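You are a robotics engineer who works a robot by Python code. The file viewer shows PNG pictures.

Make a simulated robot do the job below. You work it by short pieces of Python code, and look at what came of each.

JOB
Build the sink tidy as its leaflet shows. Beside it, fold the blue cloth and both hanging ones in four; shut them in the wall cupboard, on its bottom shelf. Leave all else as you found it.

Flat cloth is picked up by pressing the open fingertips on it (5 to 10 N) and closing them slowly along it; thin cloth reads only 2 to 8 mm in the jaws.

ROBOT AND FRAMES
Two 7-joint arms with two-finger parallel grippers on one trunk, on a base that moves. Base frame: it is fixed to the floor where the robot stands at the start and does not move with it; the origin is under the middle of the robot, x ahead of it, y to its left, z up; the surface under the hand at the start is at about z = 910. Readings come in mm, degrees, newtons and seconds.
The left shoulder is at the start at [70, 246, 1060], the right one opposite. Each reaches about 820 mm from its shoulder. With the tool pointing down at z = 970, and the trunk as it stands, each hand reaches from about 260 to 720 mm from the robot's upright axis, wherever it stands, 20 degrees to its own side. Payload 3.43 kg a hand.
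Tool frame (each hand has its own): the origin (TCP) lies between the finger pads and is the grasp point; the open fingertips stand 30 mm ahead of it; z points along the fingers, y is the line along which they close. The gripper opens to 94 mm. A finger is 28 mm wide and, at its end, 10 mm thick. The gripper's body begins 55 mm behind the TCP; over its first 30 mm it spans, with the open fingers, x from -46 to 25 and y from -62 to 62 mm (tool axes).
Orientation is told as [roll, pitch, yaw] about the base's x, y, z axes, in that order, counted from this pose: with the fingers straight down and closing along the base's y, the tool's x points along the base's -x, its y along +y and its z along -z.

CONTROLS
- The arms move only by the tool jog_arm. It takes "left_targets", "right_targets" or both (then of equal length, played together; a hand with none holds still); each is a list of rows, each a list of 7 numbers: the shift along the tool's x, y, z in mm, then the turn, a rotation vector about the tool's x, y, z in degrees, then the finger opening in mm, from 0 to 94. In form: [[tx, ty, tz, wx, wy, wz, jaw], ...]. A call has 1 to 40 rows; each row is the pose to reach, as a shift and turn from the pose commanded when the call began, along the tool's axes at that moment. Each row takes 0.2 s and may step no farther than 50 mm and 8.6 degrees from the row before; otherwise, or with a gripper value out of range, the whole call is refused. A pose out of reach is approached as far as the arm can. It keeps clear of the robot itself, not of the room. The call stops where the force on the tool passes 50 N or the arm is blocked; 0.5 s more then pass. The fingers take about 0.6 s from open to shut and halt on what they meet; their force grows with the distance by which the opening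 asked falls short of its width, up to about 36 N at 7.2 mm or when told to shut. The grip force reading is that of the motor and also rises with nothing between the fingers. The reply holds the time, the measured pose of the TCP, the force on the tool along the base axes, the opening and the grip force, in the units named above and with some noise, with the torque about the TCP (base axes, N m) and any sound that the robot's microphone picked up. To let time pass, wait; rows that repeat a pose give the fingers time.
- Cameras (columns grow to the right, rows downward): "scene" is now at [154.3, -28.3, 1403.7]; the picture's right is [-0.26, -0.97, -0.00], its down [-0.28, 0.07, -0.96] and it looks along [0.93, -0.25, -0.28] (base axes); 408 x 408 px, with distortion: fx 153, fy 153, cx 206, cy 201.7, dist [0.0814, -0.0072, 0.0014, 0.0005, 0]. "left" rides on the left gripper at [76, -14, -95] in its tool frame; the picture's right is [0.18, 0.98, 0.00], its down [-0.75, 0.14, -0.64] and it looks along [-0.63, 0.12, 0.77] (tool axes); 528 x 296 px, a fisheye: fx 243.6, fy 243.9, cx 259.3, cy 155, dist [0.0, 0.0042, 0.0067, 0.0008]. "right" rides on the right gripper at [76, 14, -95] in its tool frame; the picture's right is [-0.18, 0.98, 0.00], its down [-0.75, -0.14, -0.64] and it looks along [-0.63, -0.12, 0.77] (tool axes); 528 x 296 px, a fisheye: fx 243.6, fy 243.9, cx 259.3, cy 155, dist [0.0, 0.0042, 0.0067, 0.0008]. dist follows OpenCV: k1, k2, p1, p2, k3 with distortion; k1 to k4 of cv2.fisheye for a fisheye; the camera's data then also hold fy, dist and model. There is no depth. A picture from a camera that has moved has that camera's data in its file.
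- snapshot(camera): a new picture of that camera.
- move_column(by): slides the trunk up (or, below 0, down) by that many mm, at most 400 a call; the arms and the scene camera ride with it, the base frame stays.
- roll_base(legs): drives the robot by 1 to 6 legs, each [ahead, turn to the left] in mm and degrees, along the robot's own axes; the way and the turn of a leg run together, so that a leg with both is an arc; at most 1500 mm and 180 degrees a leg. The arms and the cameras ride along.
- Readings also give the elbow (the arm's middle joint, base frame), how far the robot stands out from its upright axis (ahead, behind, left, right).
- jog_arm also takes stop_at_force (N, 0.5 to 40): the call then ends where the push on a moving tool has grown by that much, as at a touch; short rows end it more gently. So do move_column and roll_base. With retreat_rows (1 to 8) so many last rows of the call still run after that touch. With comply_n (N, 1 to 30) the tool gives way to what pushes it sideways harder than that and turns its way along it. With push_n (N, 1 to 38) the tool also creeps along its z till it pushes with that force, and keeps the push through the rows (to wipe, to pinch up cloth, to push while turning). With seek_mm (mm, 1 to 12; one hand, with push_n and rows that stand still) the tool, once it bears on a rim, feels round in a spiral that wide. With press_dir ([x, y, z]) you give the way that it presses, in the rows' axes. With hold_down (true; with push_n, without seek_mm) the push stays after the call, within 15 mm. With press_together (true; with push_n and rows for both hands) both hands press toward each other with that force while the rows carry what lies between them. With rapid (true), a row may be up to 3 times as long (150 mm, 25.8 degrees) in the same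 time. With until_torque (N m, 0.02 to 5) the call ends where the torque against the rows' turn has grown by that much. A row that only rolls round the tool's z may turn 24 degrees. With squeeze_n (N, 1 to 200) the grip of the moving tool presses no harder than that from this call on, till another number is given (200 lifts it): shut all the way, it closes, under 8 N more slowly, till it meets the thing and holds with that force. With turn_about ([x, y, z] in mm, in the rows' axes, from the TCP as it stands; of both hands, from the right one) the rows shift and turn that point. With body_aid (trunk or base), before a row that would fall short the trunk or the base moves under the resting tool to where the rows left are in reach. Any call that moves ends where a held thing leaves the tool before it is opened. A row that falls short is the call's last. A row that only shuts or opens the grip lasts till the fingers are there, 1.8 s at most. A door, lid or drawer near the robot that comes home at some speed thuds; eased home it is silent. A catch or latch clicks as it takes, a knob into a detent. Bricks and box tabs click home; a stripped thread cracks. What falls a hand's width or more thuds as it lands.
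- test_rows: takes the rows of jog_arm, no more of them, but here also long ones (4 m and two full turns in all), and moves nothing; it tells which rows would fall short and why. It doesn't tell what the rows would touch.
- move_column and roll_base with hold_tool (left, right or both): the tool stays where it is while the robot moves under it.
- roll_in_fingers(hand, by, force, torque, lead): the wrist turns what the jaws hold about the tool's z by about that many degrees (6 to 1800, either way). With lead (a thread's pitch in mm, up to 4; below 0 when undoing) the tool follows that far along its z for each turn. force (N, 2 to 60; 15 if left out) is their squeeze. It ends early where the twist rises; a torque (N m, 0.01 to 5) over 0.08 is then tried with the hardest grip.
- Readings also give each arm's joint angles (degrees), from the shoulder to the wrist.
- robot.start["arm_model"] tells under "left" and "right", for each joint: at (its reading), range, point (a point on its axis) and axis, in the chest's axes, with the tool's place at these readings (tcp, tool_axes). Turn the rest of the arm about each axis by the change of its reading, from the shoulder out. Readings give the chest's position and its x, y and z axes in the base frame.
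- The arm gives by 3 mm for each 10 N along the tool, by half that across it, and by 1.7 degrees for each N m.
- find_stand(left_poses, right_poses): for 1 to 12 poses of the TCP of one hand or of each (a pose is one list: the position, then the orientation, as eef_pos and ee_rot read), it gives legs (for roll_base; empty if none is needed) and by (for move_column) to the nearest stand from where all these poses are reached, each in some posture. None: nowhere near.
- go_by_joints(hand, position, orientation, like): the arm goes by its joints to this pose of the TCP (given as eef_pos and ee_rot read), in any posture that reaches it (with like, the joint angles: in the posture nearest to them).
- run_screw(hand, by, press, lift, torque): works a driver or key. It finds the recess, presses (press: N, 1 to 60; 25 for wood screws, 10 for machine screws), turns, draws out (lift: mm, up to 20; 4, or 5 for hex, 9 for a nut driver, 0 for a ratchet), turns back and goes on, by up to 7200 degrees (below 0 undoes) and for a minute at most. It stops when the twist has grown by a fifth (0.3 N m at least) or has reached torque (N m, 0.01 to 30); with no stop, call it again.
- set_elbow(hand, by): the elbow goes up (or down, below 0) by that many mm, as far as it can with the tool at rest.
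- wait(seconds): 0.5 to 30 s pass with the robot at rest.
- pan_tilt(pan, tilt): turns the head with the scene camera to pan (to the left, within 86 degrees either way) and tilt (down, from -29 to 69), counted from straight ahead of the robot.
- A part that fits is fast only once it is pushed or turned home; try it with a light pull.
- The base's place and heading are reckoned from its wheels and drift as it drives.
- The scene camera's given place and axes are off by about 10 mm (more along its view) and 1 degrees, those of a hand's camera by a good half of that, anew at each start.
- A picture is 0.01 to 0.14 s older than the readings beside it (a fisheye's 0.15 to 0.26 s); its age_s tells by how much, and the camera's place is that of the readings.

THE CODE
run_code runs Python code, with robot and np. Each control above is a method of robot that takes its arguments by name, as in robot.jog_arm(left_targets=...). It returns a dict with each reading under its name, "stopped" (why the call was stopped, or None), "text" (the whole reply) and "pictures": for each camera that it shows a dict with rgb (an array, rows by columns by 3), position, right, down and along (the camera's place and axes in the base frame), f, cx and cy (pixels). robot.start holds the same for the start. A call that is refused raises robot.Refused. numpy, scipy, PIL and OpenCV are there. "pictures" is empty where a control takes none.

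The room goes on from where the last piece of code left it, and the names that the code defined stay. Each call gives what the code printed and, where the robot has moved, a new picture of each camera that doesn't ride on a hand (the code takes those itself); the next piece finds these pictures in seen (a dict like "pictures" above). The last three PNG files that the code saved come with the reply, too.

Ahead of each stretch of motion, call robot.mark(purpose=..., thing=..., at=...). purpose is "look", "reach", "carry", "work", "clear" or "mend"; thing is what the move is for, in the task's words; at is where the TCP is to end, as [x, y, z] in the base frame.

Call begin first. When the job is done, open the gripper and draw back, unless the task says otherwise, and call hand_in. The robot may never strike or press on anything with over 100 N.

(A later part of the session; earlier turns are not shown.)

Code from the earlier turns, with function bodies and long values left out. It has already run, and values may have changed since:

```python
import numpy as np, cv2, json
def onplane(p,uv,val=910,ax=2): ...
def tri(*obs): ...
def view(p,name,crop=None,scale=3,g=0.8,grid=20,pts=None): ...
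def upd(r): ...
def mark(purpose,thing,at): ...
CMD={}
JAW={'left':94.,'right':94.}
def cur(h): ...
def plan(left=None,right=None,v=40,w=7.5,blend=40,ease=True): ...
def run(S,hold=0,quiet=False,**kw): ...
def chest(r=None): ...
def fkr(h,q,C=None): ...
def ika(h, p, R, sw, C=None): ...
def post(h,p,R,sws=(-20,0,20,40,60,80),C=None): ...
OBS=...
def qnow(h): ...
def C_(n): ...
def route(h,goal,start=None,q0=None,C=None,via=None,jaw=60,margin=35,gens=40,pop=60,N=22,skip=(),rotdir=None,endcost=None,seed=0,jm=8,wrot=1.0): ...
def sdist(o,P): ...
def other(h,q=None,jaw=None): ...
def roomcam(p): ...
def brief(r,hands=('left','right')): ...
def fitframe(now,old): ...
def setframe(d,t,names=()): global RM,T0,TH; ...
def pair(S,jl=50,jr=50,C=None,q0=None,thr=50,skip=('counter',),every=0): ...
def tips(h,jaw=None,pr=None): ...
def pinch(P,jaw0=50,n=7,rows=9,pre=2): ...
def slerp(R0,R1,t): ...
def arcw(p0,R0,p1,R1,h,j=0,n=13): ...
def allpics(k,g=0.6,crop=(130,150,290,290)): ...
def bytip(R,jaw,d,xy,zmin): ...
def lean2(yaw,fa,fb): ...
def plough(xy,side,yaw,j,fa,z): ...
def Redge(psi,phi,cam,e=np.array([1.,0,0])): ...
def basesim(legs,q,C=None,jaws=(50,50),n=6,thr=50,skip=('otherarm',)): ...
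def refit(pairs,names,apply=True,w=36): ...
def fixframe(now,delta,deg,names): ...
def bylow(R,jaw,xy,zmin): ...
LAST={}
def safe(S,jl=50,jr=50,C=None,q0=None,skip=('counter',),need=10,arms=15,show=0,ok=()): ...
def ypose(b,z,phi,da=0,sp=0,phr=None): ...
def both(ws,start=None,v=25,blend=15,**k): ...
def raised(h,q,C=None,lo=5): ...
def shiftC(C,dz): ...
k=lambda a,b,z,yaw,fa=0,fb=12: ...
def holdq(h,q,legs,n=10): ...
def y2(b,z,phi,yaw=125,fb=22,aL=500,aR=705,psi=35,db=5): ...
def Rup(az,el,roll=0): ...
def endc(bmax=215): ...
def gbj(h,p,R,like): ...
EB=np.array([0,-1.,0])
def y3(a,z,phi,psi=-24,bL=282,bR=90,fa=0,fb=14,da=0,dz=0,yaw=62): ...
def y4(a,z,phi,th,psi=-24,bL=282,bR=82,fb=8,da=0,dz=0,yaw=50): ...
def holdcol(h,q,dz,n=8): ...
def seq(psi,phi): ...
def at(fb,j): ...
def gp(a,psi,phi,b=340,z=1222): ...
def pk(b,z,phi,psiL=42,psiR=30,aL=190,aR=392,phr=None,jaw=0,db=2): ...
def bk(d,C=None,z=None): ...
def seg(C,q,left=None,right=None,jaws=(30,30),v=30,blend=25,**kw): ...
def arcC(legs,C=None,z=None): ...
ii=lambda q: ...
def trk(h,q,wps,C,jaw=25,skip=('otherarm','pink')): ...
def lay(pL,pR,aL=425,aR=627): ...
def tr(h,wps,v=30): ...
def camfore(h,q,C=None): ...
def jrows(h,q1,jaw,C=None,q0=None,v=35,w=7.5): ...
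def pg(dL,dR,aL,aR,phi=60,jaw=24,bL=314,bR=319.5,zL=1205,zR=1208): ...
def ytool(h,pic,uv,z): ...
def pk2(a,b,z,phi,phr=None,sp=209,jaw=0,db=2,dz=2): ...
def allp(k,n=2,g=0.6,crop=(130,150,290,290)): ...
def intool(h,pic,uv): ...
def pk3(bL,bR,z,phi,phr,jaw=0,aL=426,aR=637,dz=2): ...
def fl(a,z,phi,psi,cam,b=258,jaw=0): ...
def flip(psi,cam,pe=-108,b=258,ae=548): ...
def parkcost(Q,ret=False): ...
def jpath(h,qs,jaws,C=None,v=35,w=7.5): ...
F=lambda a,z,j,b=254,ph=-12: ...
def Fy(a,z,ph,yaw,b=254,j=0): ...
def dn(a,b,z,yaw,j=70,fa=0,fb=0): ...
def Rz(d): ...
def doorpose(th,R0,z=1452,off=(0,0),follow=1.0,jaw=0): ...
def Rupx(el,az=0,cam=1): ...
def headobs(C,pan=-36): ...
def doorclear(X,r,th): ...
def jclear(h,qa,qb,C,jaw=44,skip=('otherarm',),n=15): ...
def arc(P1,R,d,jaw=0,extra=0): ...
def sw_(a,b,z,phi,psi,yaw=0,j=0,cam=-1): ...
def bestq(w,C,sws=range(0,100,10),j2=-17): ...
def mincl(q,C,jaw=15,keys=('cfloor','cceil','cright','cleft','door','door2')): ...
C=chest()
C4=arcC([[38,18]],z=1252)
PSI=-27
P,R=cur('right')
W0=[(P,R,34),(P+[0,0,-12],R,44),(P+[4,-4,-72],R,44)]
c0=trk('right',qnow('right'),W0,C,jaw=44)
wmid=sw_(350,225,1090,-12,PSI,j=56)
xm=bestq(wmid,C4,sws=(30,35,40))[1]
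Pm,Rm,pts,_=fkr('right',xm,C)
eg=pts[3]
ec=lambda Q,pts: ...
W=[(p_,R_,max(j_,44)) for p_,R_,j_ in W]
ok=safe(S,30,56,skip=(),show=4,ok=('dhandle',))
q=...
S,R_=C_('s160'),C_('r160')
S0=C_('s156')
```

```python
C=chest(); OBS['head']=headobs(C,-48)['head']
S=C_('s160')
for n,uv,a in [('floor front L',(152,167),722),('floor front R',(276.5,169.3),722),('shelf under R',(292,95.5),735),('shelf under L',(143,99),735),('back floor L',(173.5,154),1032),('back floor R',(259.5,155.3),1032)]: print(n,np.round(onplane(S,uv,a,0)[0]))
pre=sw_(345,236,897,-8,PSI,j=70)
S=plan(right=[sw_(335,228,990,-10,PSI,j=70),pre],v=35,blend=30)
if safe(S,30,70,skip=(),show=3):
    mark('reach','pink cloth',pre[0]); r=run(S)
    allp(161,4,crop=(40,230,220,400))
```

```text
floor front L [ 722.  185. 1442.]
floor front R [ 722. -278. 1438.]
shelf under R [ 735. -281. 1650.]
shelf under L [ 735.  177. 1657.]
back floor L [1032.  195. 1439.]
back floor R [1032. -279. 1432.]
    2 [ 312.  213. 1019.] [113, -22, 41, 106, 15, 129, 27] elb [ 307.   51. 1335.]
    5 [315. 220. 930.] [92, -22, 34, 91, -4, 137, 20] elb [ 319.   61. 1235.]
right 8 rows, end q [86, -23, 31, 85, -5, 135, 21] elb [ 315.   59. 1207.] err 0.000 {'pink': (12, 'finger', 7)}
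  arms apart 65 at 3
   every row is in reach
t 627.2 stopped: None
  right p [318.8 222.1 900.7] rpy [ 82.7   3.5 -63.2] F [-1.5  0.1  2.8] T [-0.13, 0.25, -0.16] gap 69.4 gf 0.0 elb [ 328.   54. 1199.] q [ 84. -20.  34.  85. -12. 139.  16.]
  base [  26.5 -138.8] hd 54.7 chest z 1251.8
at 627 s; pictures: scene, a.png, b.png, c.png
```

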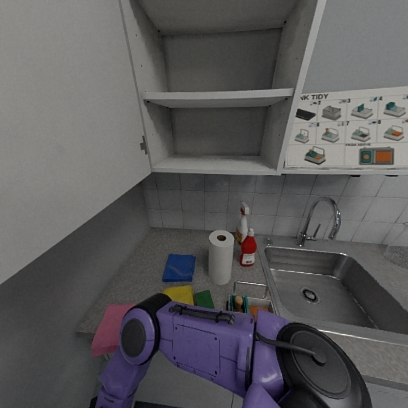

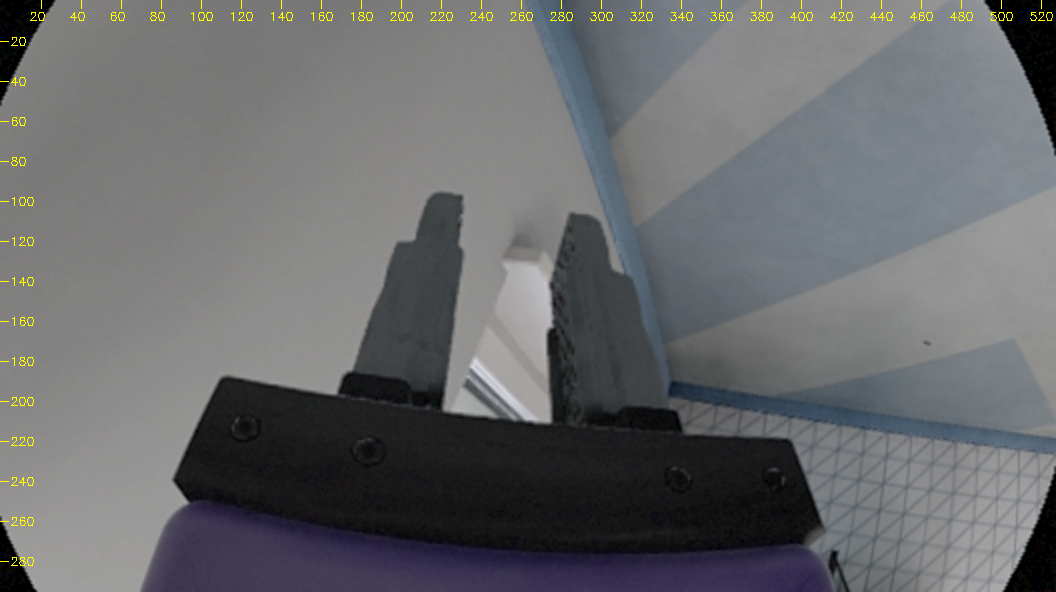

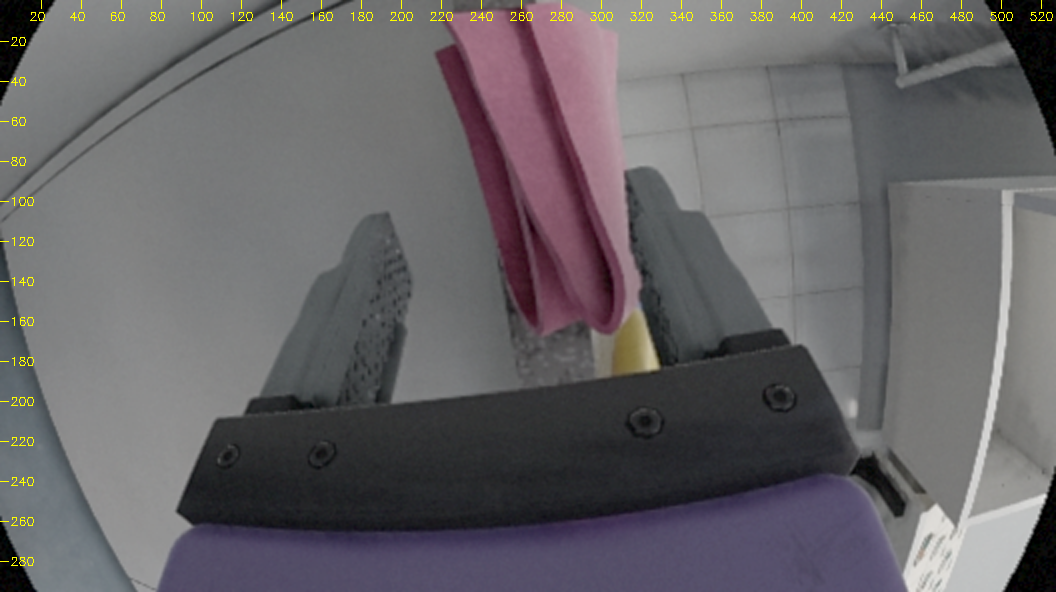

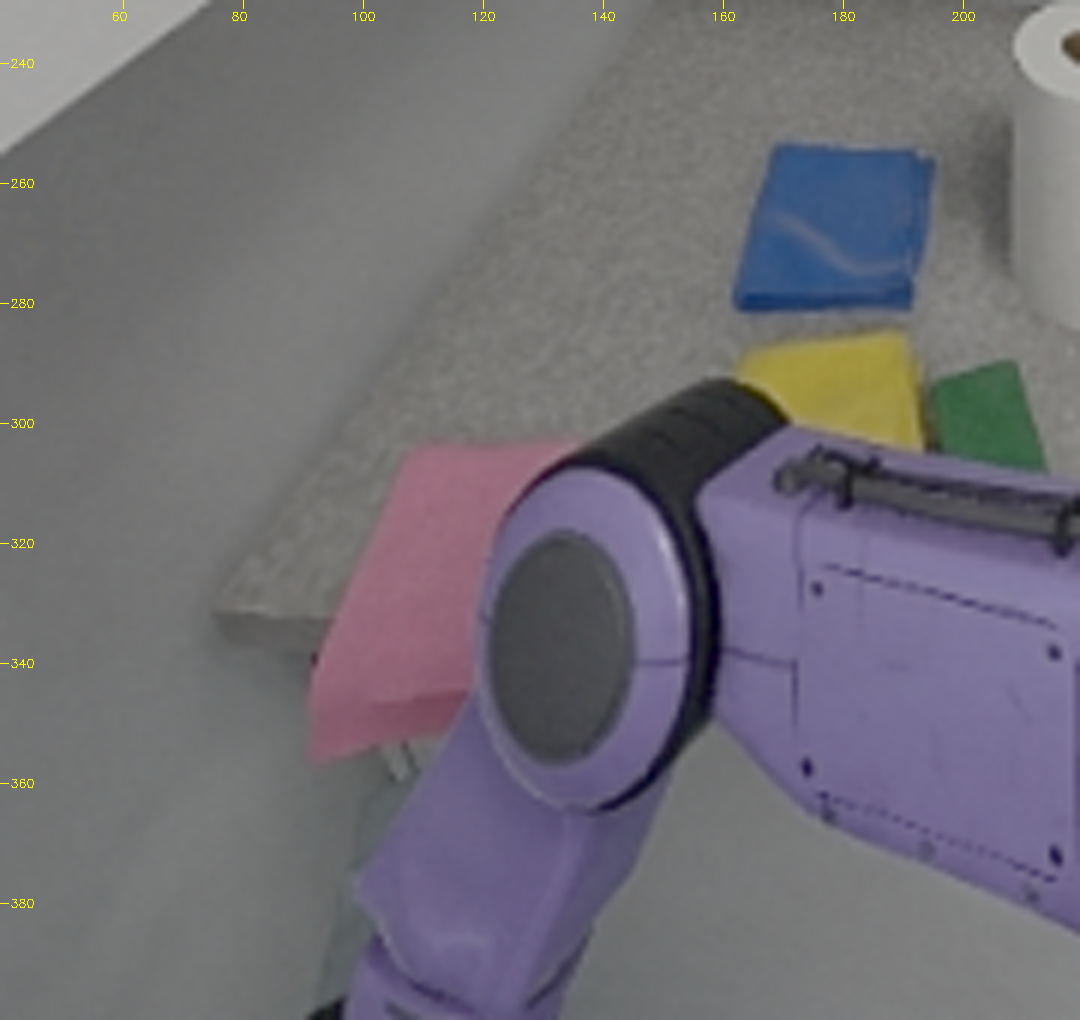

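```python
R1,R2,S1=C_('r160'),C_('r161'),C_('s161')
print('L3 left corner',tri((R1,(81,64)),(R2,(223,11)),(S1,(91.5,357))))
print('L4 left corner',tri((R1,(100,56)),(R2,(260,3))))
print('L34 right fold',tri((R1,(133,168)),(R2,(305,165))))
print('L12 right fold',tri((R1,(118,166)),(R2,(269,166))))
for a in (392,402): print(a,[np.round(onplane(R2,uv,a,0)[0]).tolist() for uv in [(218,25),(235,75),(250,130),(250,80),(275,135),(275,60),(295,110)]])
print('counter face',[np.round(onplane(R2,uv,421,0)[0]).tolist() for uv in [(298,180),(259,185)]])
view(R2,'a.png',crop=(200,0,340,195),scale=5,g=0.7)
```

```text
L3 left corner (array([373.2, 319.9, 879.6]), [[-1.0, -2.2], [3.1, -6.8], [2.9, -0.2]])
L4 left corner (array([387.1, 319.4, 902.7]), [[-0.0, -0.2], [0.1, 0.3]])
L34 right fold (array([394.7, 184.9, 916.4]), [[0.0, -0.4], [0.1, 0.6]])
L12 right fold (array([396.9, 187.6, 886. ]), [[0.0, 0.4], [-0.0, -0.6]])
392 [[392.0, 312.0, 864.0], [392.0, 266.0, 872.0], [392.0, 220.0, 876.0], [392.0, 260.0, 883.0], [392.0, 213.0, 896.0], [392.0, 272.0, 906.0], [392.0, 231.0, 915.0]]
402 [[402.0, 316.0, 861.0], [402.0, 268.0, 869.0], [402.0, 219.0, 873.0], [402.0, 261.0, 881.0], [402.0, 212.0, 894.0], [402.0, 273.0, 904.0], [402.0, 230.0, 914.0]]
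counter face [[421.0, 164.0, 906.0], [421.0, 162.0, 867.0]]
at 627 s; pictures: a.png
```

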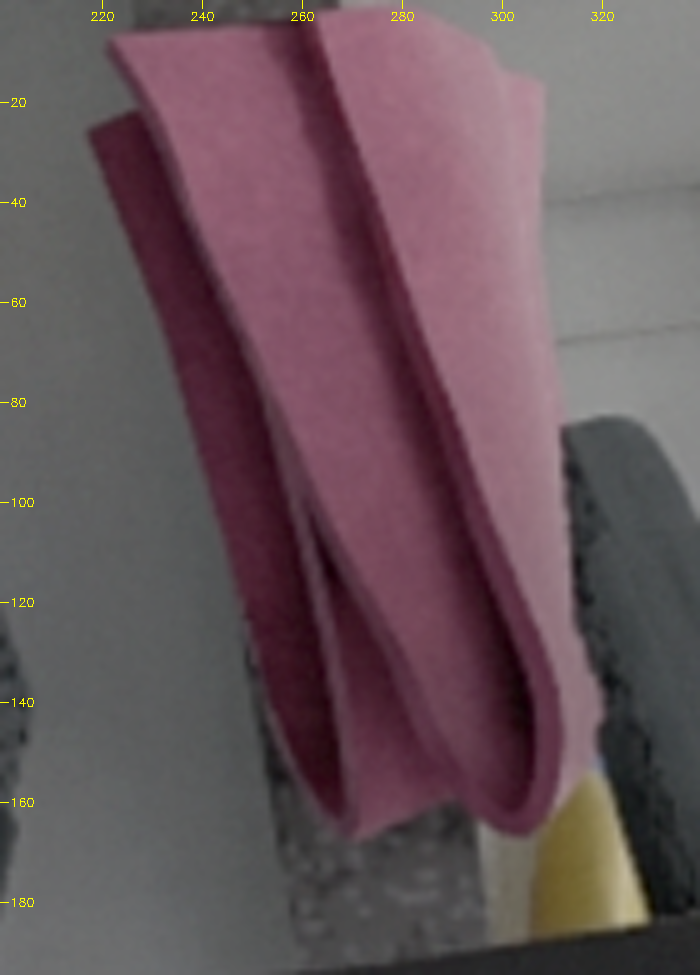

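```python
def scoop(al,zl,phi,j,b,psi=None,cmd=None,yaw=0):
    """pose by the lower finger's inner tip"""
    R=Rz(yaw)@Redge(PSI if psi is None else psi,phi,-1,EB); up=R[:,1]*np.sign(R[2,1])
    return (np.array([al,b,zl])+up*j/2-30*R[:,2],R,j if cmd is None else cmd)
Wa=[scoop(380,854,6,84,248),scoop(411,855,15,84,260)]
Wb=[scoop(411,866,15,76,260),scoop(410.5,878,13,64,260),scoop(410.5,890,9,50,260),scoop(411,900,4,36,260),scoop(411,907,0,24,260),scoop(411,909,-2,15,260,cmd=0)]
S=plan(right=Wa,v=18,blend=10); S['right']+=Wb+[Wb[-1]]
if safe(S,30,84,skip=(),ok=('pink','counter')):
    mark('reach','pink cloth',Wb[-1][0]); r=run(S,stop_at_force=12)
    allp(162,4,crop=(40,230,220,400))
```

```text
right 13 rows, end q [83, -10, 35, 83, -23, 137, 9] elb [ 371.   40. 1196.] err 0.000 {'counter': (4, 'finger', 6), 'pink': (-33, 'finger', 12)}
  arms apart 89 at 0
   every row is in reach
t 632.2 stopped: None
  right p [384.1 246.8 918.3] rpy [ 88.6   1.  -63.2] F [-1.7  0.5  3.5] T [-0.1, 0.17, -0.23] gap 15.0 gf 34.2 elb [ 373.   39. 1192.] q [ 83. -10.  36.  82. -25. 139.   7.]
  base [  26.5 -138.8] hd 54.7 chest z 1251.2
at 632 s; pictures: scene, a.png, b.png, c.png
```

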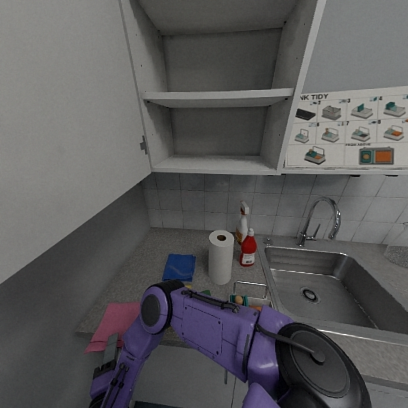

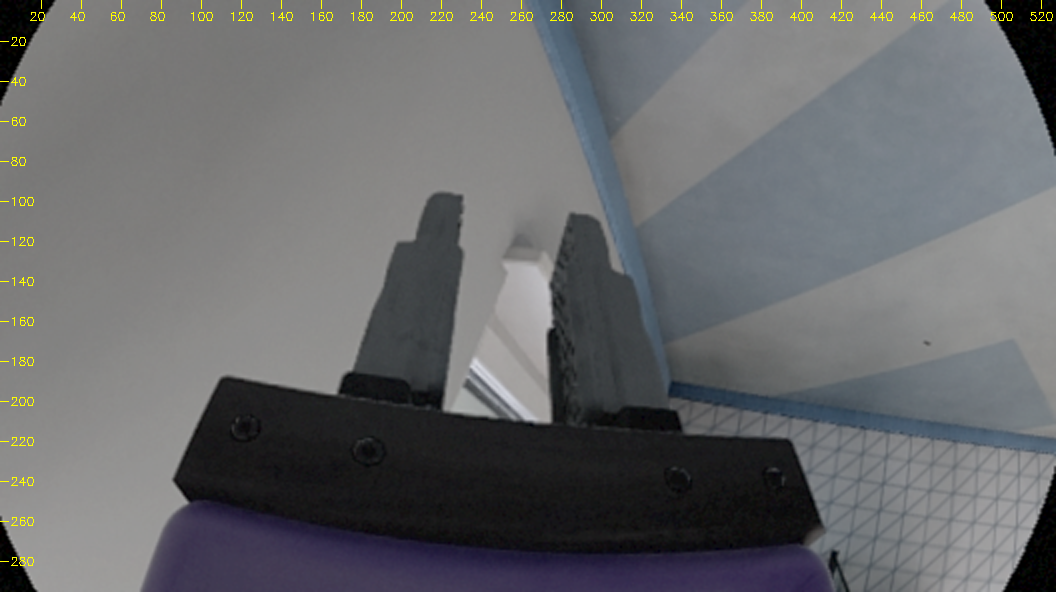

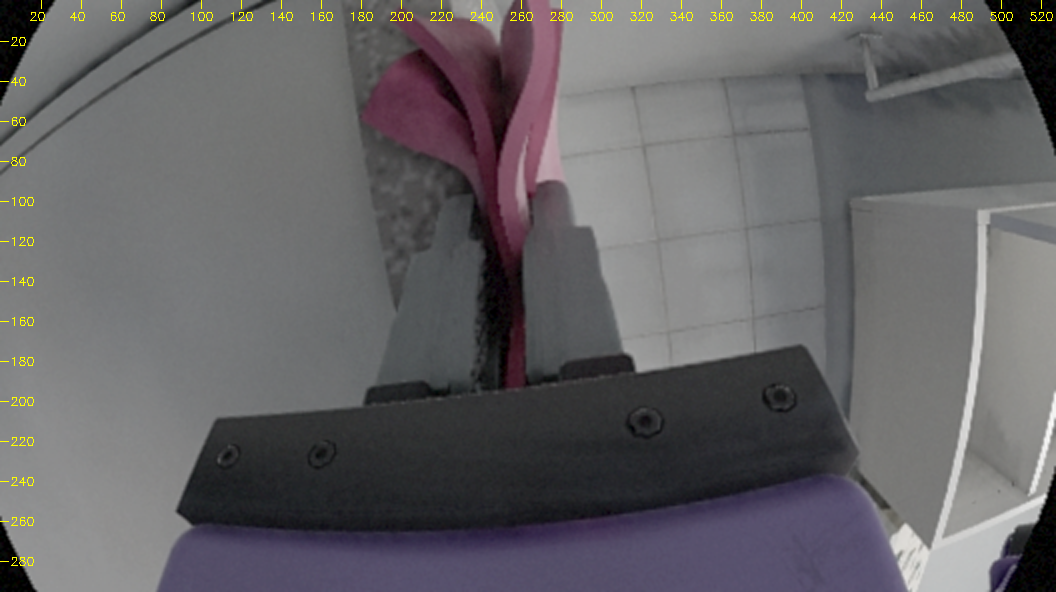

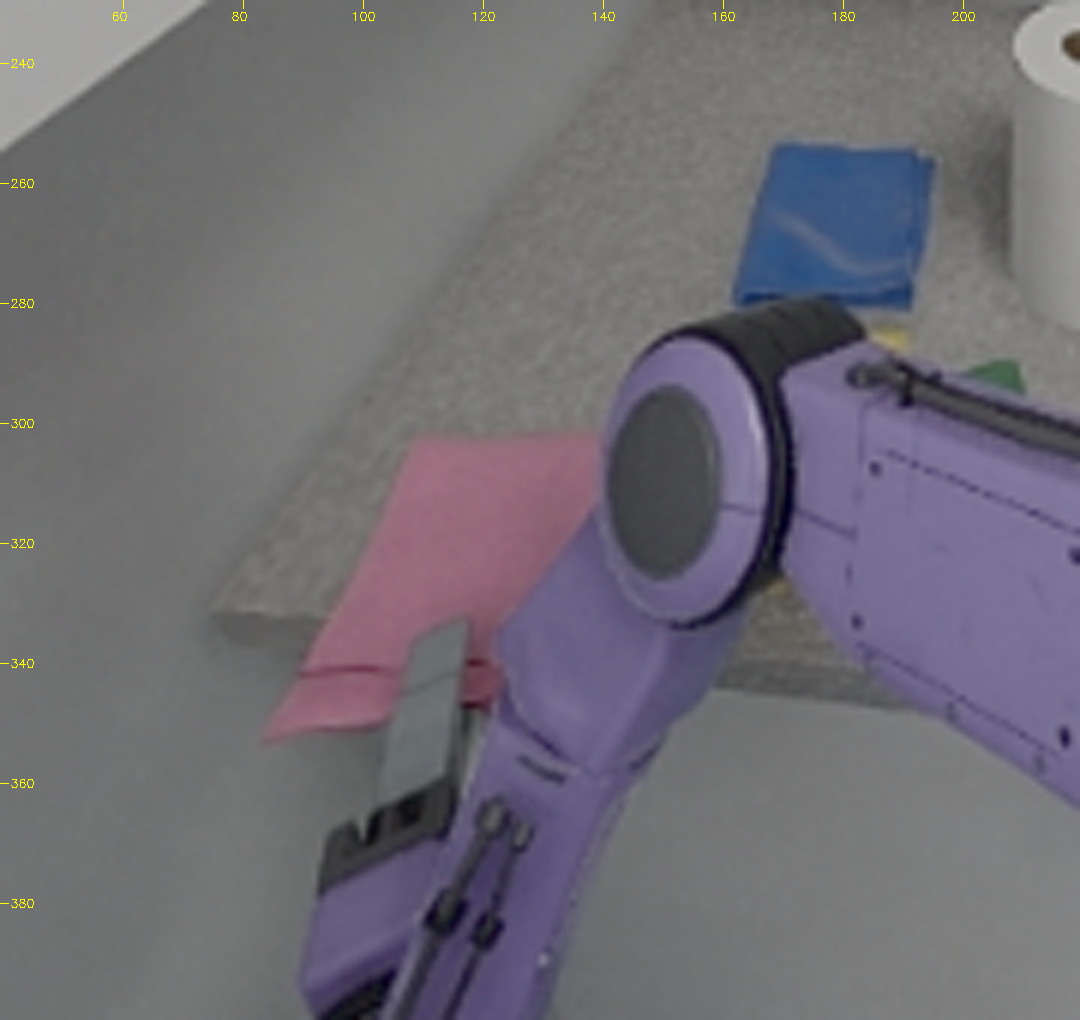

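```python
C=chest(); OBS.pop('pink',None)
def hangclear(S,L=135,hw=82):
    out={}
    for i,(p,R,j) in enumerate(S):
        t=p+30*R[:,2]; f=R[:,2]*[1,1,0]; f=Rz(PSI)@f/np.linalg.norm(f); s=np.array([-f[1],f[0],0])
        X=np.array([t+f*u+s*v-[0,0,w] for u in (0,35) for v in (-hw,0,hw) for w in (0,L/2,L)])
        for k_,o in OBS.items():
            if k_ in ('otherarm','head'): continue
            d=sdist(o,X).min()
            if d<30 and (k_ not in out or d<out[k_][0]): out[k_]=(round(d),i)
    return out
lift=[sw_(414,258,960,0,PSI),sw_(425,245,1075,3,PSI)]
c0=trk('right',qnow('right'),lift,C,jaw=15,skip=('otherarm','counter')); print(ii(c0[0]),c0[1])
ent=sw_(660,-150,1592,12,PSI,yaw=-14); inn=sw_(898,-190,1592,10,PSI,yaw=-19)
layw=[sw_(880,-190,1540,-2,PSI,yaw=-17),sw_(828,-188,1488,-16,PSI,yaw=-10),sw_(775,-186,1458,-24,PSI,yaw=-4)]
for sw in (-20,10,40,70):
    for x in ika('right',ent[0],ent[1],sw,C):
        c=trk('right',x,[inn],C,jaw=15); c2=trk('right',c[0],layw,C,jaw=15)
        print(sw,ii(x),np.round(fkr('right',x,C)[2][3]),'\n    in',ii(c[0]),c[1],'\n    lay',ii(c2[0]),c2[1])
```

```text
[111, -4, 40, 108, -20, 146, -1] err 0.000 mg (13, 2) eb 42
at 632 s; pictures: none, as the robot has not moved
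```

```python
for w in (ent,inn,layw[-1]):
    print(np.round(w[0])); post('right',w[0],w[1],sws=(-140,-110,-80,-50,40,60,80,100,120,140,160,180))
```

```text
[ 631. -157. 1586.]
  sw -140 -
  sw -110 -
  sw -80 -
  sw -50 -
  sw 40 -
  sw 60 -
  sw 80 -
  sw 100 -
  sw 120 -
  sw 140 -
  sw 160 -
  sw 180 -
[ 869. -194. 1587.]
  sw -140 -
  sw -110 elb [ 487.  -57. 1340.] [104, 12, -132, 80, -45, 68, -161]
  sw -80 elb [ 433.  -50. 1413.] [122, 1, -112, 80, 155, -56, 33]
  sw -50 elb [ 384.  -89. 1480.] [142, -2, -90, 80, 141, -41, 10] | [142, -2, -90, 80, -60, 41, 169]
  sw 40 -
  sw 60 -
  sw 80 -
  sw 100 -
  sw 120 elb [ 507. -376. 1317.] [6, 99, -141, 80, -127, -59, 137] | [6, 99, -141, 80, 21, 59, -75]
  sw 140 elb [ 534. -336. 1280.] [93, 80, 146, 80, -134, -67, 127] | [93, 80, 146, 80, 10, 67, -90]
  sw 160 -
  sw 180 -
[ 750. -198. 1469.]
  sw -140 -
  sw -110 elb [ 485.  -44. 1315.] [99, 11, -136, 104, -163, -139, 101]
  sw -80 elb [ 411.  -23. 1403.] [118, -5, -120, 104, 157, -113, 70]
  sw -50 elb [ 335.  -61. 1482.] [142, -13, -99, 104, 125, -85, 50]
  sw 40 -
  sw 60 -
  sw 80 -
  sw 100 -
  sw 120 -
  sw 140 elb [ 495. -405. 1244.] [-41, 81, -78, 104, -82, -107, 154] | [-41, 81, -78, 104, 30, 107, -94] | [139, 99, 102, 104, -82, -107, 154] | [139, 99, 102, 104, 30, 107, -94]
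  sw 160 elb [ 530. -342. 1214.] [37, 74, -143, 104, -86, -125, 155] | [37, 74, -143, 104, 6, 125, -112]
  sw 180 -
at 632 s; pictures: none, as the robot has not moved
```

```python
def slot(b,y0,y1,psi=None,a0=898):
    psi=PSI if psi is None else psi
    return sw_(670,b-25*0,1592,12,psi,yaw=y0), sw_(a0,b,1592,10,psi,yaw=y0), [sw_(a0-18,b,1540,-2,psi,yaw=y0*0.85+y1*0.15),sw_(a0-70,b,1488,-16,psi,yaw=y0*0.4+y1*0.6),sw_(a0-123,b,1458,-24,psi,yaw=y1)]
def scan(Cx,sl,sws=range(-120,170,20),top=3):
    out=[]
    for sw in sws:
        for x in ika('right',sl[1][0],sl[1][1],sw,Cx):
            c=trk('right',x,[sl[0]],Cx,jaw=15,skip=('otherarm','head')); c2=trk('right',x,sl[2],Cx,jaw=15,skip=('otherarm','head'))
            f=lambda s:(float(s.split()[1]),int(s.split('(')[1].split(',')[0]))
            (e1,m1),(e2,m2)=f(c[1]),f(c2[1])
            if max(e1,e2)<0.01: out.append((min(m1,m2),sw,ii(c[0]),ii(x),ii(c2[0]),c[1].split('eb')[1][5:],c2[1].split('eb')[1][5:]))
    for o in sorted(out,reverse=True)[:top]: print('     ',o)
SL={'right':slot(-190,-19,-4),'mid':slot(-40,0,0),'left':slot(105,0,0)}
for legs in ([[0,0]],[[40,-12]],[[85,-24]]):
    Cx=arcC(legs); print(legs,np.round(Cx[0]))
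    for n,sl in SL.items(): print('  ',n); scan(Cx,sl)
```

```text
[[0, 0]] [  25. -140. 1251.]
   right
      (6, 120, [20, 86, -130, 122, -111, -110, 152], [6, 99, -141, 80, -127, -59, 137], [18, 78, -128, 103, -84, -118, 154], " {'cceil': (7, 'grip'), 'cright': (15, 'wrist')}", " {'cceil': (17, 'grip'), 'cright': (-3, 'grip'), 'cfloor': (0, 'finger')}")
      (5, 120, [20, 86, -130, 122, -2, 110, -99], [6, 99, -141, 80, 21, 59, -75], [17, 78, -128, 103, 16, 118, -105], " {'cceil': (7, 'grip'), 'cright': (15, 'wrist')}", " {'cceil': (17, 'grip'), 'cright': (-3, 'grip'), 'cfloor': (0, 'finger')}")
      (0, 140, [100, 96, 147, 122, 5, 105, -91], [93, 80, 145, 80, 10, 67, -90], [92, 106, 141, 103, 45, 94, -85], " {'cceil': (7, 'grip'), 'cright': (15, 'wrist')}", " {'cceil': (17, 'grip'), 'cright': (-3, 'grip'), 'cfloor': (0, 'finger')}")
   mid
      (26, 120, [140, 84, 98, 117, 15, 89, -76], [130, 73, 95, 71, 35, 48, -80], [135, 84, 93, 101, 32, 96, -75], " {'cceil': (7, 'grip')}", " {'cceil': (17, 'grip'), 'cfloor': (-4, 'grip')}")
      (16, 120, [-40, 96, -82, 117, 15, 89, -76], [-50, 107, -85, 71, 35, 48, -80], [-45, 96, -87, 101, 32, 96, -75], " {'cceil': (7, 'grip')}", " {'cceil': (17, 'grip'), 'cfloor': (-4, 'grip')}")
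      (8, 120, [138, 84, 100, 117, -113, -89, 157], [130, 73, 95, 71, -119, -48, 125], [133, 84, 95, 101, -90, -96, 163], " {'cceil': (7, 'grip')}", " {'cceil': (17, 'grip'), 'cfloor': (-4, 'grip')}")
   left
      (35, 120, [120, 61, 106, 104, -2, 92, -68], [113, 50, 112, 54, 18, 48, -73], [114, 62, 107, 87, 21, 96, -66], " {'cceil': (7, 'grip')}", " {'cceil': (17, 'grip'), 'cfloor': (-4, 'grip')}")
      (26, 100, [144, 61, 78, 104, 7, 86, -57], [129, 52, 83, 54, 29, 43, -60], [136, 63, 78, 87, 34, 86, -57], " {'cceil': (7, 'grip')}", " {'cceil': (17, 'grip'), 'cfloor': (-4, 'grip')}")
      (16, 80, [-13, 125, -131, 104, 18, 77, -43], [-37, 132, -126, 54, 40, 36, -48], [-23, 122, -131, 87, 49, 75, -48], " {'cceil': (7, 'grip')}", " {'cceil': (17, 'grip'), 'cfloor': (-4, 'grip')}")
[[40, -12]] [  52. -110. 1251.]
   right
      (21, 120, [136, 86, 108, 123, 7, 103, -84], [124, 74, 102, 81, 18, 61, -74], [129, 91, 105, 105, 42, 96, -84], " {'cceil': (7, 'grip'), 'cright': (15, 'wrist')}", " {'cceil': (17, 'grip'), 'cright': (-3, 'grip'), 'cfloor': (0, 'finger')}")
      (11, 120, [134, 86, 110, 123, -108, -103, 160], [124, 74, 102, 81, -129, -61, 139], [128, 91, 106, 105, -80, -96, 154], " {'cceil': (7, 'grip'), 'cright': (15, 'wrist')}", " {'cceil': (17, 'grip'), 'cright': (-3, 'grip'), 'cfloor': (0, 'finger')}")
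      (11, 100, [13, 95, -131, 123, 12, 99, -79], [-12, 110, -134, 81, 28, 52, -59], [7, 89, -133, 105, 40, 98, -85], " {'cceil': (7, 'grip'), 'cright': (15, 'wrist')}", " {'cceil': (17, 'grip'), 'cright': (-3, 'grip'), 'cfloor': (0, 'finger')}")
   mid
      (27, 120, [122, 73, 114, 117, 16, 87, -70], [112, 61, 114, 71, 32, 50, -79], [116, 73, 110, 100, 35, 93, -70], " {'cceil': (7, 'grip')}", " {'cceil': (17, 'grip'), 'cfloor': (-4, 'grip')}")
      (24, 100, [-25, 106, -103, 117, 23, 80, -61], [-42, 118, -105, 71, 43, 40, -65], [-31, 107, -108, 100, 46, 83, -63], " {'cceil': (7, 'grip')}", " {'cceil': (17, 'grip'), 'cfloor': (-4, 'grip')}")
      (14, 100, [155, 74, 77, 117, 23, 80, -61], [138, 62, 75, 71, 43, 40, -65], [149, 73, 71, 100, 46, 83, -63], " {'cceil': (7, 'grip')}", " {'cceil': (17, 'grip'), 'cfloor': (-4, 'grip')}")
   left
      (36, 100, [134, 50, 89, 102, 8, 85, -53], [120, 39, 94, 52, 27, 43, -60], [125, 50, 90, 85, 35, 85, -55], " {'cceil': (7, 'grip')}", " {'cceil': (17, 'grip'), 'cfloor': (-4, 'grip')}")
      (28, 120, [115, 48, 112, 102, -2, 92, -65], [109, 36, 119, 52, 15, 48, -72], [108, 48, 114, 85, 20, 95, -65], " {'cceil': (7, 'grip')}", " {'cceil': (17, 'grip'), 'cfloor': (-4, 'grip')}")
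      (16, 80, [154, 47, 65, 102, 19, 76, -39], [132, 37, 69, 52, 38, 36, -47], [142, 48, 66, 85, 50, 74, -46], " {'cceil': (7, 'grip')}", " {'cceil': (17, 'grip'), 'cfloor': (-4, 'grip')}")
[[85, -24]] [  88.  -83. 1251.]
   right
      (21, 120, [120, 76, 121, 123, 10, 101, -78], [109, 62, 119, 81, 15, 63, -73], [108, 81, 122, 105, 46, 92, -78], " {'cceil': (7, 'grip'), 'cright': (15, 'wrist')}", " {'cceil': (17, 'grip'), 'cright': (-3, 'grip'), 'cfloor': (0, 'finger')}")
      (21, 100, [-22, 102, -99, 123, 17, 94, -69], [-41, 116, -102, 81, 26, 54, -58], [-33, 98, -101, 105, 53, 85, -75], " {'cceil': (7, 'grip'), 'cright': (15, 'wrist')}", " {'cceil': (17, 'grip'), 'cright': (-3, 'grip'), 'cfloor': (0, 'finger')}")
      (12, 100, [158, 78, 81, 123, 17, 94, -69], [139, 64, 78, 81, 26, 54, -58], [147, 82, 79, 105, 53, 85, -75], " {'cceil': (7, 'grip'), 'cright': (15, 'wrist')}", " {'cceil': (17, 'grip'), 'cright': (-3, 'grip'), 'cfloor': (0, 'finger')}")
   mid
      (27, 100, [139, 64, 93, 116, 24, 78, -55], [124, 51, 92, 71, 40, 41, -63], [132, 62, 88, 100, 48, 81, -59], " {'cceil': (7, 'grip')}", " {'cceil': (17, 'grip'), 'cfloor': (-4, 'grip')}")
      (25, 120, [115, 61, 120, 116, 15, 87, -67], [106, 47, 121, 71, 29, 51, -78], [108, 60, 117, 100, 35, 92, -68], " {'cceil': (7, 'grip')}", " {'cceil': (17, 'grip'), 'cfloor': (-4, 'grip')}")
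      (16, 80, [-14, 119, -118, 116, 32, 67, -43], [-37, 132, -118, 71, 49, 31, -48], [-23, 122, -123, 100, 63, 67, -51], " {'cceil': (7, 'grip')}", " {'cceil': (17, 'grip'), 'cfloor': (-4, 'grip')}")
   left
      (41, 100, [129, 38, 96, 100, 9, 85, -50], [116, 25, 102, 50, 25, 43, -59], [119, 38, 98, 84, 35, 85, -53], " {'cceil': (7, 'grip')}", " {'cceil': (17, 'grip'), 'cfloor': (-4, 'grip')}")
      (24, 120, [113, 35, 115, 100, -3, 92, -64], [107, 22, 123, 50, 14, 48, -71], [105, 34, 118, 84, 19, 96, -64], " {'cceil': (7, 'grip')}", " {'cceil': (17, 'grip'), 'cfloor': (-4, 'grip')}")
      (23, 80, [146, 37, 76, 100, 20, 75, -36], [126, 26, 79, 50, 37, 37, -48], [134, 37, 77, 84, 50, 73, -44], " {'cceil': (7, 'grip')}", " {'cceil': (17, 'grip'), 'cfloor': (-4, 'grip')}")
at 632 s; pictures: none, as the robot has not moved
```

```python
C=chest()
ent=sw_(655,62,1585,8,PSI,yaw=-5); inn=sw_(905,98,1575,6,PSI,yaw=-5)
def layrows(b,yaw,a1=797,a0=905,j=15):
    return [scoop(a0-14,1528,-4,j,b,cmd=0,yaw=yaw),scoop((a0+a1)/2-4,1482,-24,j,b,cmd=0,yaw=yaw),scoop(a1,1457,-46,j,b,cmd=0,yaw=yaw)]
layw=layrows(98,-5); ret=[scoop(797,1457,-48,42,98,yaw=-5),scoop(742,1457,-48,42,98,yaw=-5),scoop(680,1480,-40,42,70,yaw=-5)]
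for sw in (90,105,120):
    for x in ika('right',ent[0],ent[1],sw,C):
        if x[5]<0 or x[0]<50: continue
        c=trk('right',x,[inn],C,jaw=15); c2=trk('right',c[0],layw,C,jaw=15); c3=trk('right',c2[0],ret,C,jaw=42)
        print(sw,ii(x),np.round(fkr('right',x,C)[2][3]),'\n    in',ii(c[0]),c[1],'\n    lay',ii(c2[0]),c2[1],'\n    ret',ii(c3[0]),c3[1])
```

```text
90 [148, 64, 78, 109, 5, 99, -63] [ 518. -298. 1379.] 
    in [128, 51, 83, 54, 24, 50, -58] err 0.000 mg (23, 1) eb -209 {'cceil': (15, 'grip'), 'door2': (24, 'cam')} 
    lay [135, 49, 81, 57, 46, 99, -69] err 0.000 mg (35, 1) eb -215 {'door2': (21, 'cam'), 'cfloor': (7, 'finger')} 
    ret [148, 57, 78, 85, 38, 113, -63] err 0.000 mg (22, 1) eb -203 {'cfloor': (6, 'finger'), 'cceil': (16, 'wrist')}
105 [119, 63, 112, 109, -7, 108, -76] [ 542. -259. 1339.] 
    in [110, 49, 118, 54, 8, 56, -73] err 0.000 mg (28, 3) eb -182 {'cceil': (15, 'grip'), 'door2': (24, 'cam')} 
    lay [118, 48, 113, 57, 20, 112, -79] err 0.000 mg (29, 3) eb -187 {'door2': (21, 'cam'), 'cfloor': (7, 'finger')} 
    ret [125, 56, 109, 85, 15, 129, -76] err 0.000 mg (33, 3) eb -177 {'cfloor': (6, 'finger'), 'cceil': (16, 'wrist')}
120 [99, 55, 137, 109, -20, 114, -90] [ 553. -212. 1301.] 
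    in [98, 41, 147, 54, -6, 60, -86] err 0.000 mg (0, 3) eb -145 {'cceil': (15, 'grip'), 'door2': (24, 'cam')} 
    lay [106, 42, 139, 57, -4, 122, -90] err 0.000 mg (0, 3) eb -148 {'door2': (21, 'cam'), 'cfloor': (7, 'finger')} 
    ret [111, 51, 130, 84, -7, 142, -90] err 0.000 mg (8, 3) eb -146 {'cfloor': (6, 'finger'), 'cceil': (16, 'wrist')}
at 632 s; pictures: none, as the robot has not moved
```

```python
lift=[sw_(414,258,960,0,PSI),sw_(428,238,1070,0,PSI)]
c0=trk('right',qnow('right'),lift,C,jaw=15,skip=('otherarm','counter'))
xg=[x for x in ika('right',ent[0],ent[1],95,C) if x[5]>0 and x[0]>50][0]; eg=fkr('right',xg,C)[2][3]
ec=lambda Q,pts:(np.linalg.norm(pts[:,3]-eg,axis=1)/30)**2+20*(Q[:,5]<0)
JAW['right']=0
W=route('right',ent,start=lift[-1][:2],q0=c0[0],via=(500,90,1340),jaw=15,margin=45,gens=50,endcost=ec)
W=[(p_,R_,0) for p_,R_,j_ in W]
S=plan(right=lift+W,v=30,w=6,blend=15)
ok=safe(S,30,15,skip=(),show=4,ok=('counter',)); print(hangclear(S['right']))
print([ (round(np.degrees(np.arcsin(R_[2,2]))),round(np.degrees(np.arcsin(R_[2,0])))) for p_,R_,j_ in S['right'][::3]])
```

```text
route cost 8.9
    3 [ 395.  234. 1019.] [102, -6, 38, 102, -22, 145, 2] elb [ 393.   34. 1287.]
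    7 [ 401.  218. 1106.] [113, 12, 54, 117, -11, 137, -7] elb [ 454.  -24. 1347.]
    11 [ 445.  178. 1197.] [120, 38, 68, 129, 5, 125, -22] elb [ 519. -137. 1366.]
    15 [ 491.  110. 1278.] [132, 59, 72, 138, 14, 120, -38] elb [ 535. -250. 1361.]
    19 [ 532.   60. 1373.] [144, 70, 75, 135, 17, 121, -57] elb [ 527. -310. 1351.]
    23 [ 578.   46. 1477.] [149, 69, 77, 124, 12, 115, -65] elb [ 521. -316. 1360.]
    27 [ 624.   50. 1573.] [148, 64, 79, 110, 6, 101, -63] elb [ 519. -299. 1377.]
right 29 rows, end q [148, 64, 79, 109, 5, 100, -63] elb [ 518. -297. 1379.] err 0.000 {'counter': (14, 'finger', 0), 'door3': (44, 'cam', 18)}
  arms apart 135 at 2
   every row is in reach
{'counter': (-31, 2), 'yellow': (0, 4), 'door2': (24, 21), 'cfloor': (25, 28)}
[(-1, 1), (0, 0), (-8, -1), (-23, -2), (-26, -2), (-26, -3), (-23, -4), (-15, -5), (-4, -5), (6, -4)]
at 632 s; pictures: scene
```

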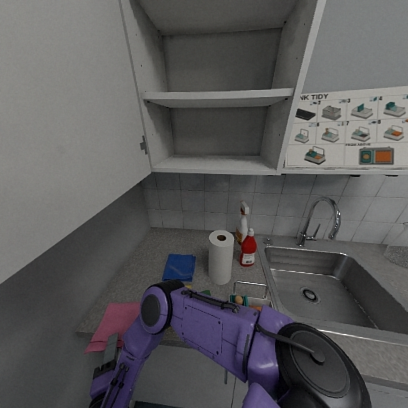

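```python
lift=[sw_(414,260,960,0,PSI),sw_(428,252,1072,0,PSI)]
S=plan(right=lift+W[1:],v=30,w=6,blend=20)
ok=safe(S,30,15,skip=(),ok=('counter',)); print(hangclear(S['right'][4:]))
if ok:
    mark('carry','pink cloth',ent[0]); r=run(S)
    allp(163,2,crop=(120,70,320,240))
```

```text
right 29 rows, end q [148, 64, 79, 109, 5, 100, -63] elb [ 518. -297. 1379.] err 0.000 {'counter': (14, 'finger', 0), 'door3': (44, 'cam', 18)}
  arms apart 134 at 2
   every row is in reach
{'counter': (5, 0), 'yellow': (5, 1), 'door2': (24, 17), 'cfloor': (25, 24)}
t 638.5 stopped: None
  right p [ 631.1   51.9 1579.9] rpy [ 96.5  -3.6 -67.8] F [-1.8  0.   2.4] T [-0.17, 0.49, -0.18] gap 10.9 gf 32.5 elb [ 518. -297. 1379.] q [148.  64.  78. 108.   6.  99. -63.]
  base [  26.5 -138.8] hd 54.7 chest z 1250.5
   right off by [ 3.6  1.2 -1.4]
at 639 s; pictures: scene, a.png, b.png, c.png
```

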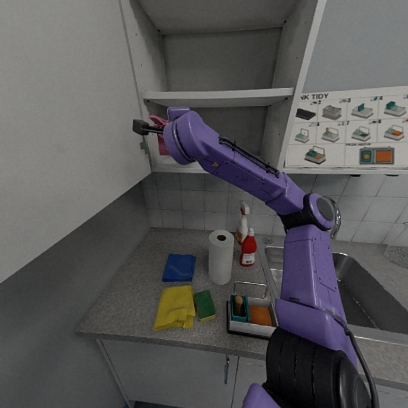

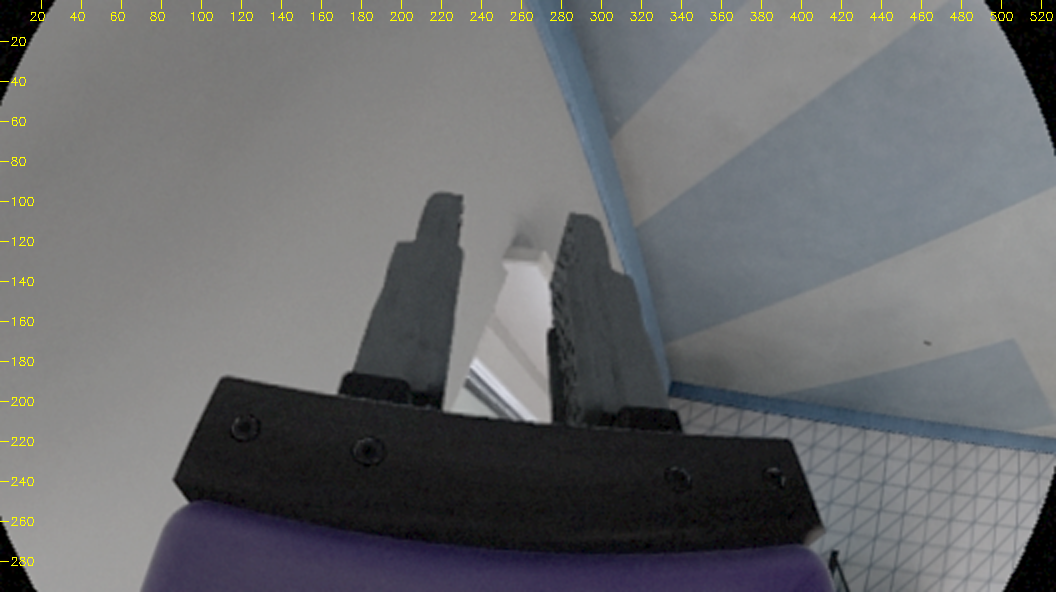

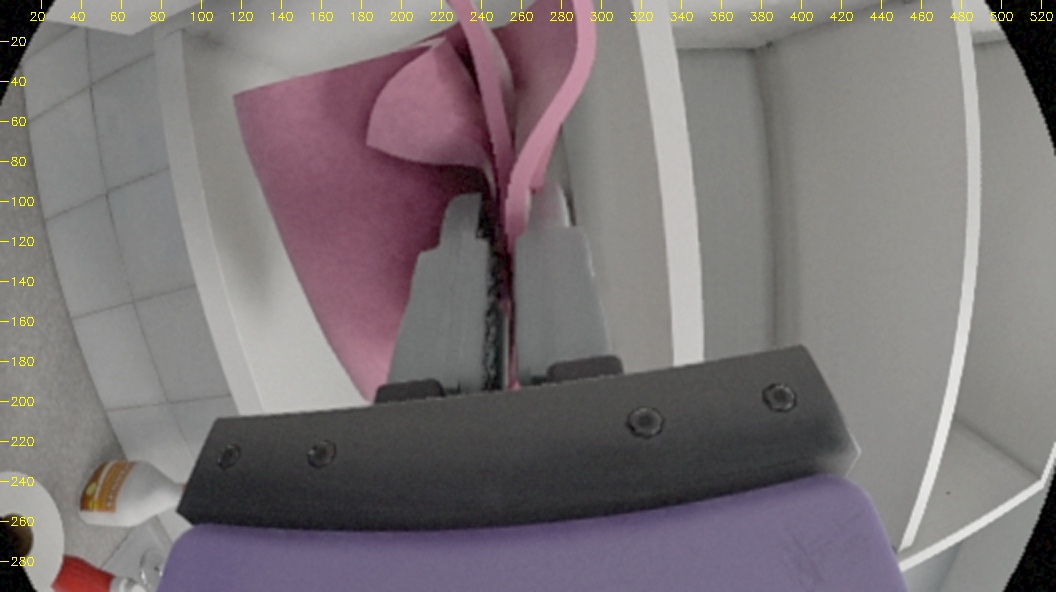

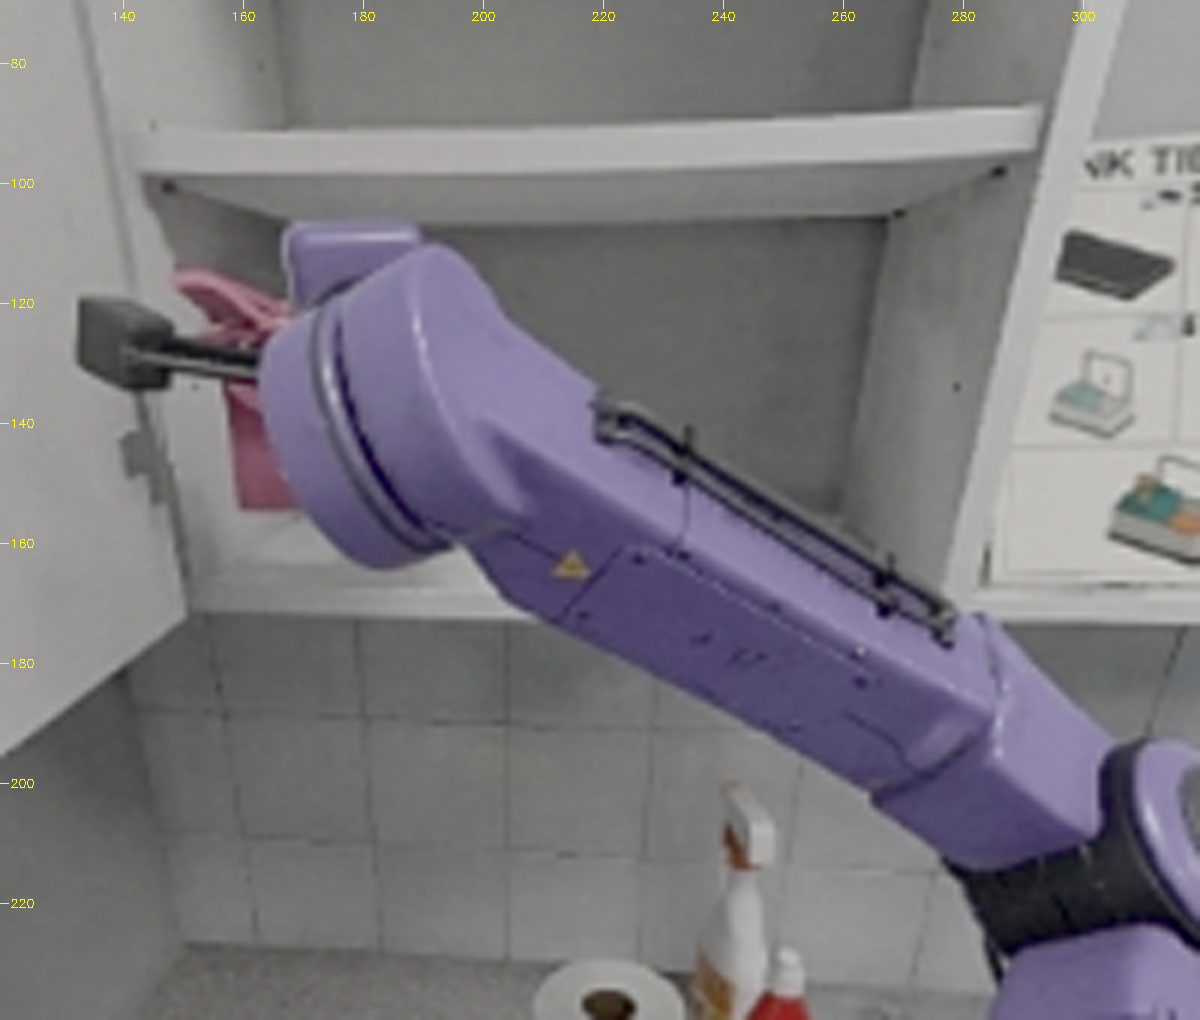

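```python
R3,S3=C_('r163'),C_('s163'); P,R=cur('right'); tip=P+30*R[:,2]; print('tip',np.round(tip))
bl=tri((R3,(116,47)),(S3,(159.5,154))); print('bottom left',bl)
print('bottom edge',[np.round(onplane(R3,uv,bl[0][2])[0]).tolist() for uv in [(135,100),(160,160),(186,200)]])
print('shelf front top',[np.round(onplane(R3,uv,721,0)[0]).tolist() for uv in [(90,18),(97,90),(111,150),(130,205)]])
print('shelf front bottom',[np.round(onplane(R3,uv,721,0)[0]).tolist() for uv in [(76,20),(84,90),(98,150),(118,205)]])
print('upper shelf',[np.round(onplane(R3,uv,735,0)[0]).tolist() for uv in [(318,5),(330,90),(337,178)]])
print(tri((R3,(90,17)),(S3,(152,167))))
```

```text
tip [ 659.   63. 1583.]
bottom left (array([ 662.9,  122.6, 1499.5]), [[1.0, 1.4], [-0.3, 0.1]])
bottom edge [[677.0, 86.0, 1499.0], [696.0, 35.0, 1499.0], [732.0, -20.0, 1499.0]]
shelf front top [[721.0, 180.0, 1443.0], [721.0, 107.0, 1440.0], [721.0, 47.0, 1439.0], [721.0, -12.0, 1440.0]]
shelf front bottom [[721.0, 184.0, 1425.0], [721.0, 111.0, 1424.0], [721.0, 50.0, 1423.0], [721.0, -11.0, 1425.0]]
upper shelf [[735.0, 148.0, 1658.0], [735.0, 64.0, 1657.0], [735.0, -26.0, 1657.0]]
(array([ 724.2,  183.9, 1440.5]), [[-0.5, -1.4], [0.4, -0.0]])
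at 639 s; pictures: none, as the robot has not moved
```

```python
OBS['cceil']=('box',[724,-297,1654],[1040,205,2200])
bL=101
W=[sw_(790,92,1568,5,PSI,yaw=-5),sw_(912,bL,1552,2,PSI,yaw=-5),scoop(901,1521,-6,11,bL,cmd=0,yaw=-5),scoop(846,1488,-26,11,bL,cmd=0,yaw=-5),scoop(798,1458,-46,11,bL,cmd=0,yaw=-5)]
S=plan(right=W,v=22,w=6,blend=12)
ok=safe(S,30,11,skip=(),need=6)
if ok:
    mark('carry','pink cloth',W[-1][0]); r=run(S)
    allp(164,3,crop=(120,70,320,240))
```

```text
right 22 rows, end q [135, 49, 81, 57, 46, 99, -69] elb [ 518. -213. 1397.] err 0.000 {'cfloor': (10, 'finger', 21), 'cceil': (30, 'grip', 6), 'cleft': (33, 'cam', 13), 'door2': (19, 'cam', 15)}
  arms apart 446 at 21
   every row is in reach
t 643.5 stopped: None
  right p [ 783.2   88.4 1482.6] rpy [ 48.2  19.1 -75.4] F [0.8 0.7 2. ] T [-0.15, -0.04, -0.09] gap 10.8 gf 31.7 elb [ 518. -216. 1399.] q [135.  49.  80.  58.  47.  98. -68.]
  base [  26.5 -138.8] hd 54.7 chest z 1251.5
at 644 s; pictures: scene, a.png, b.png, c.png
```

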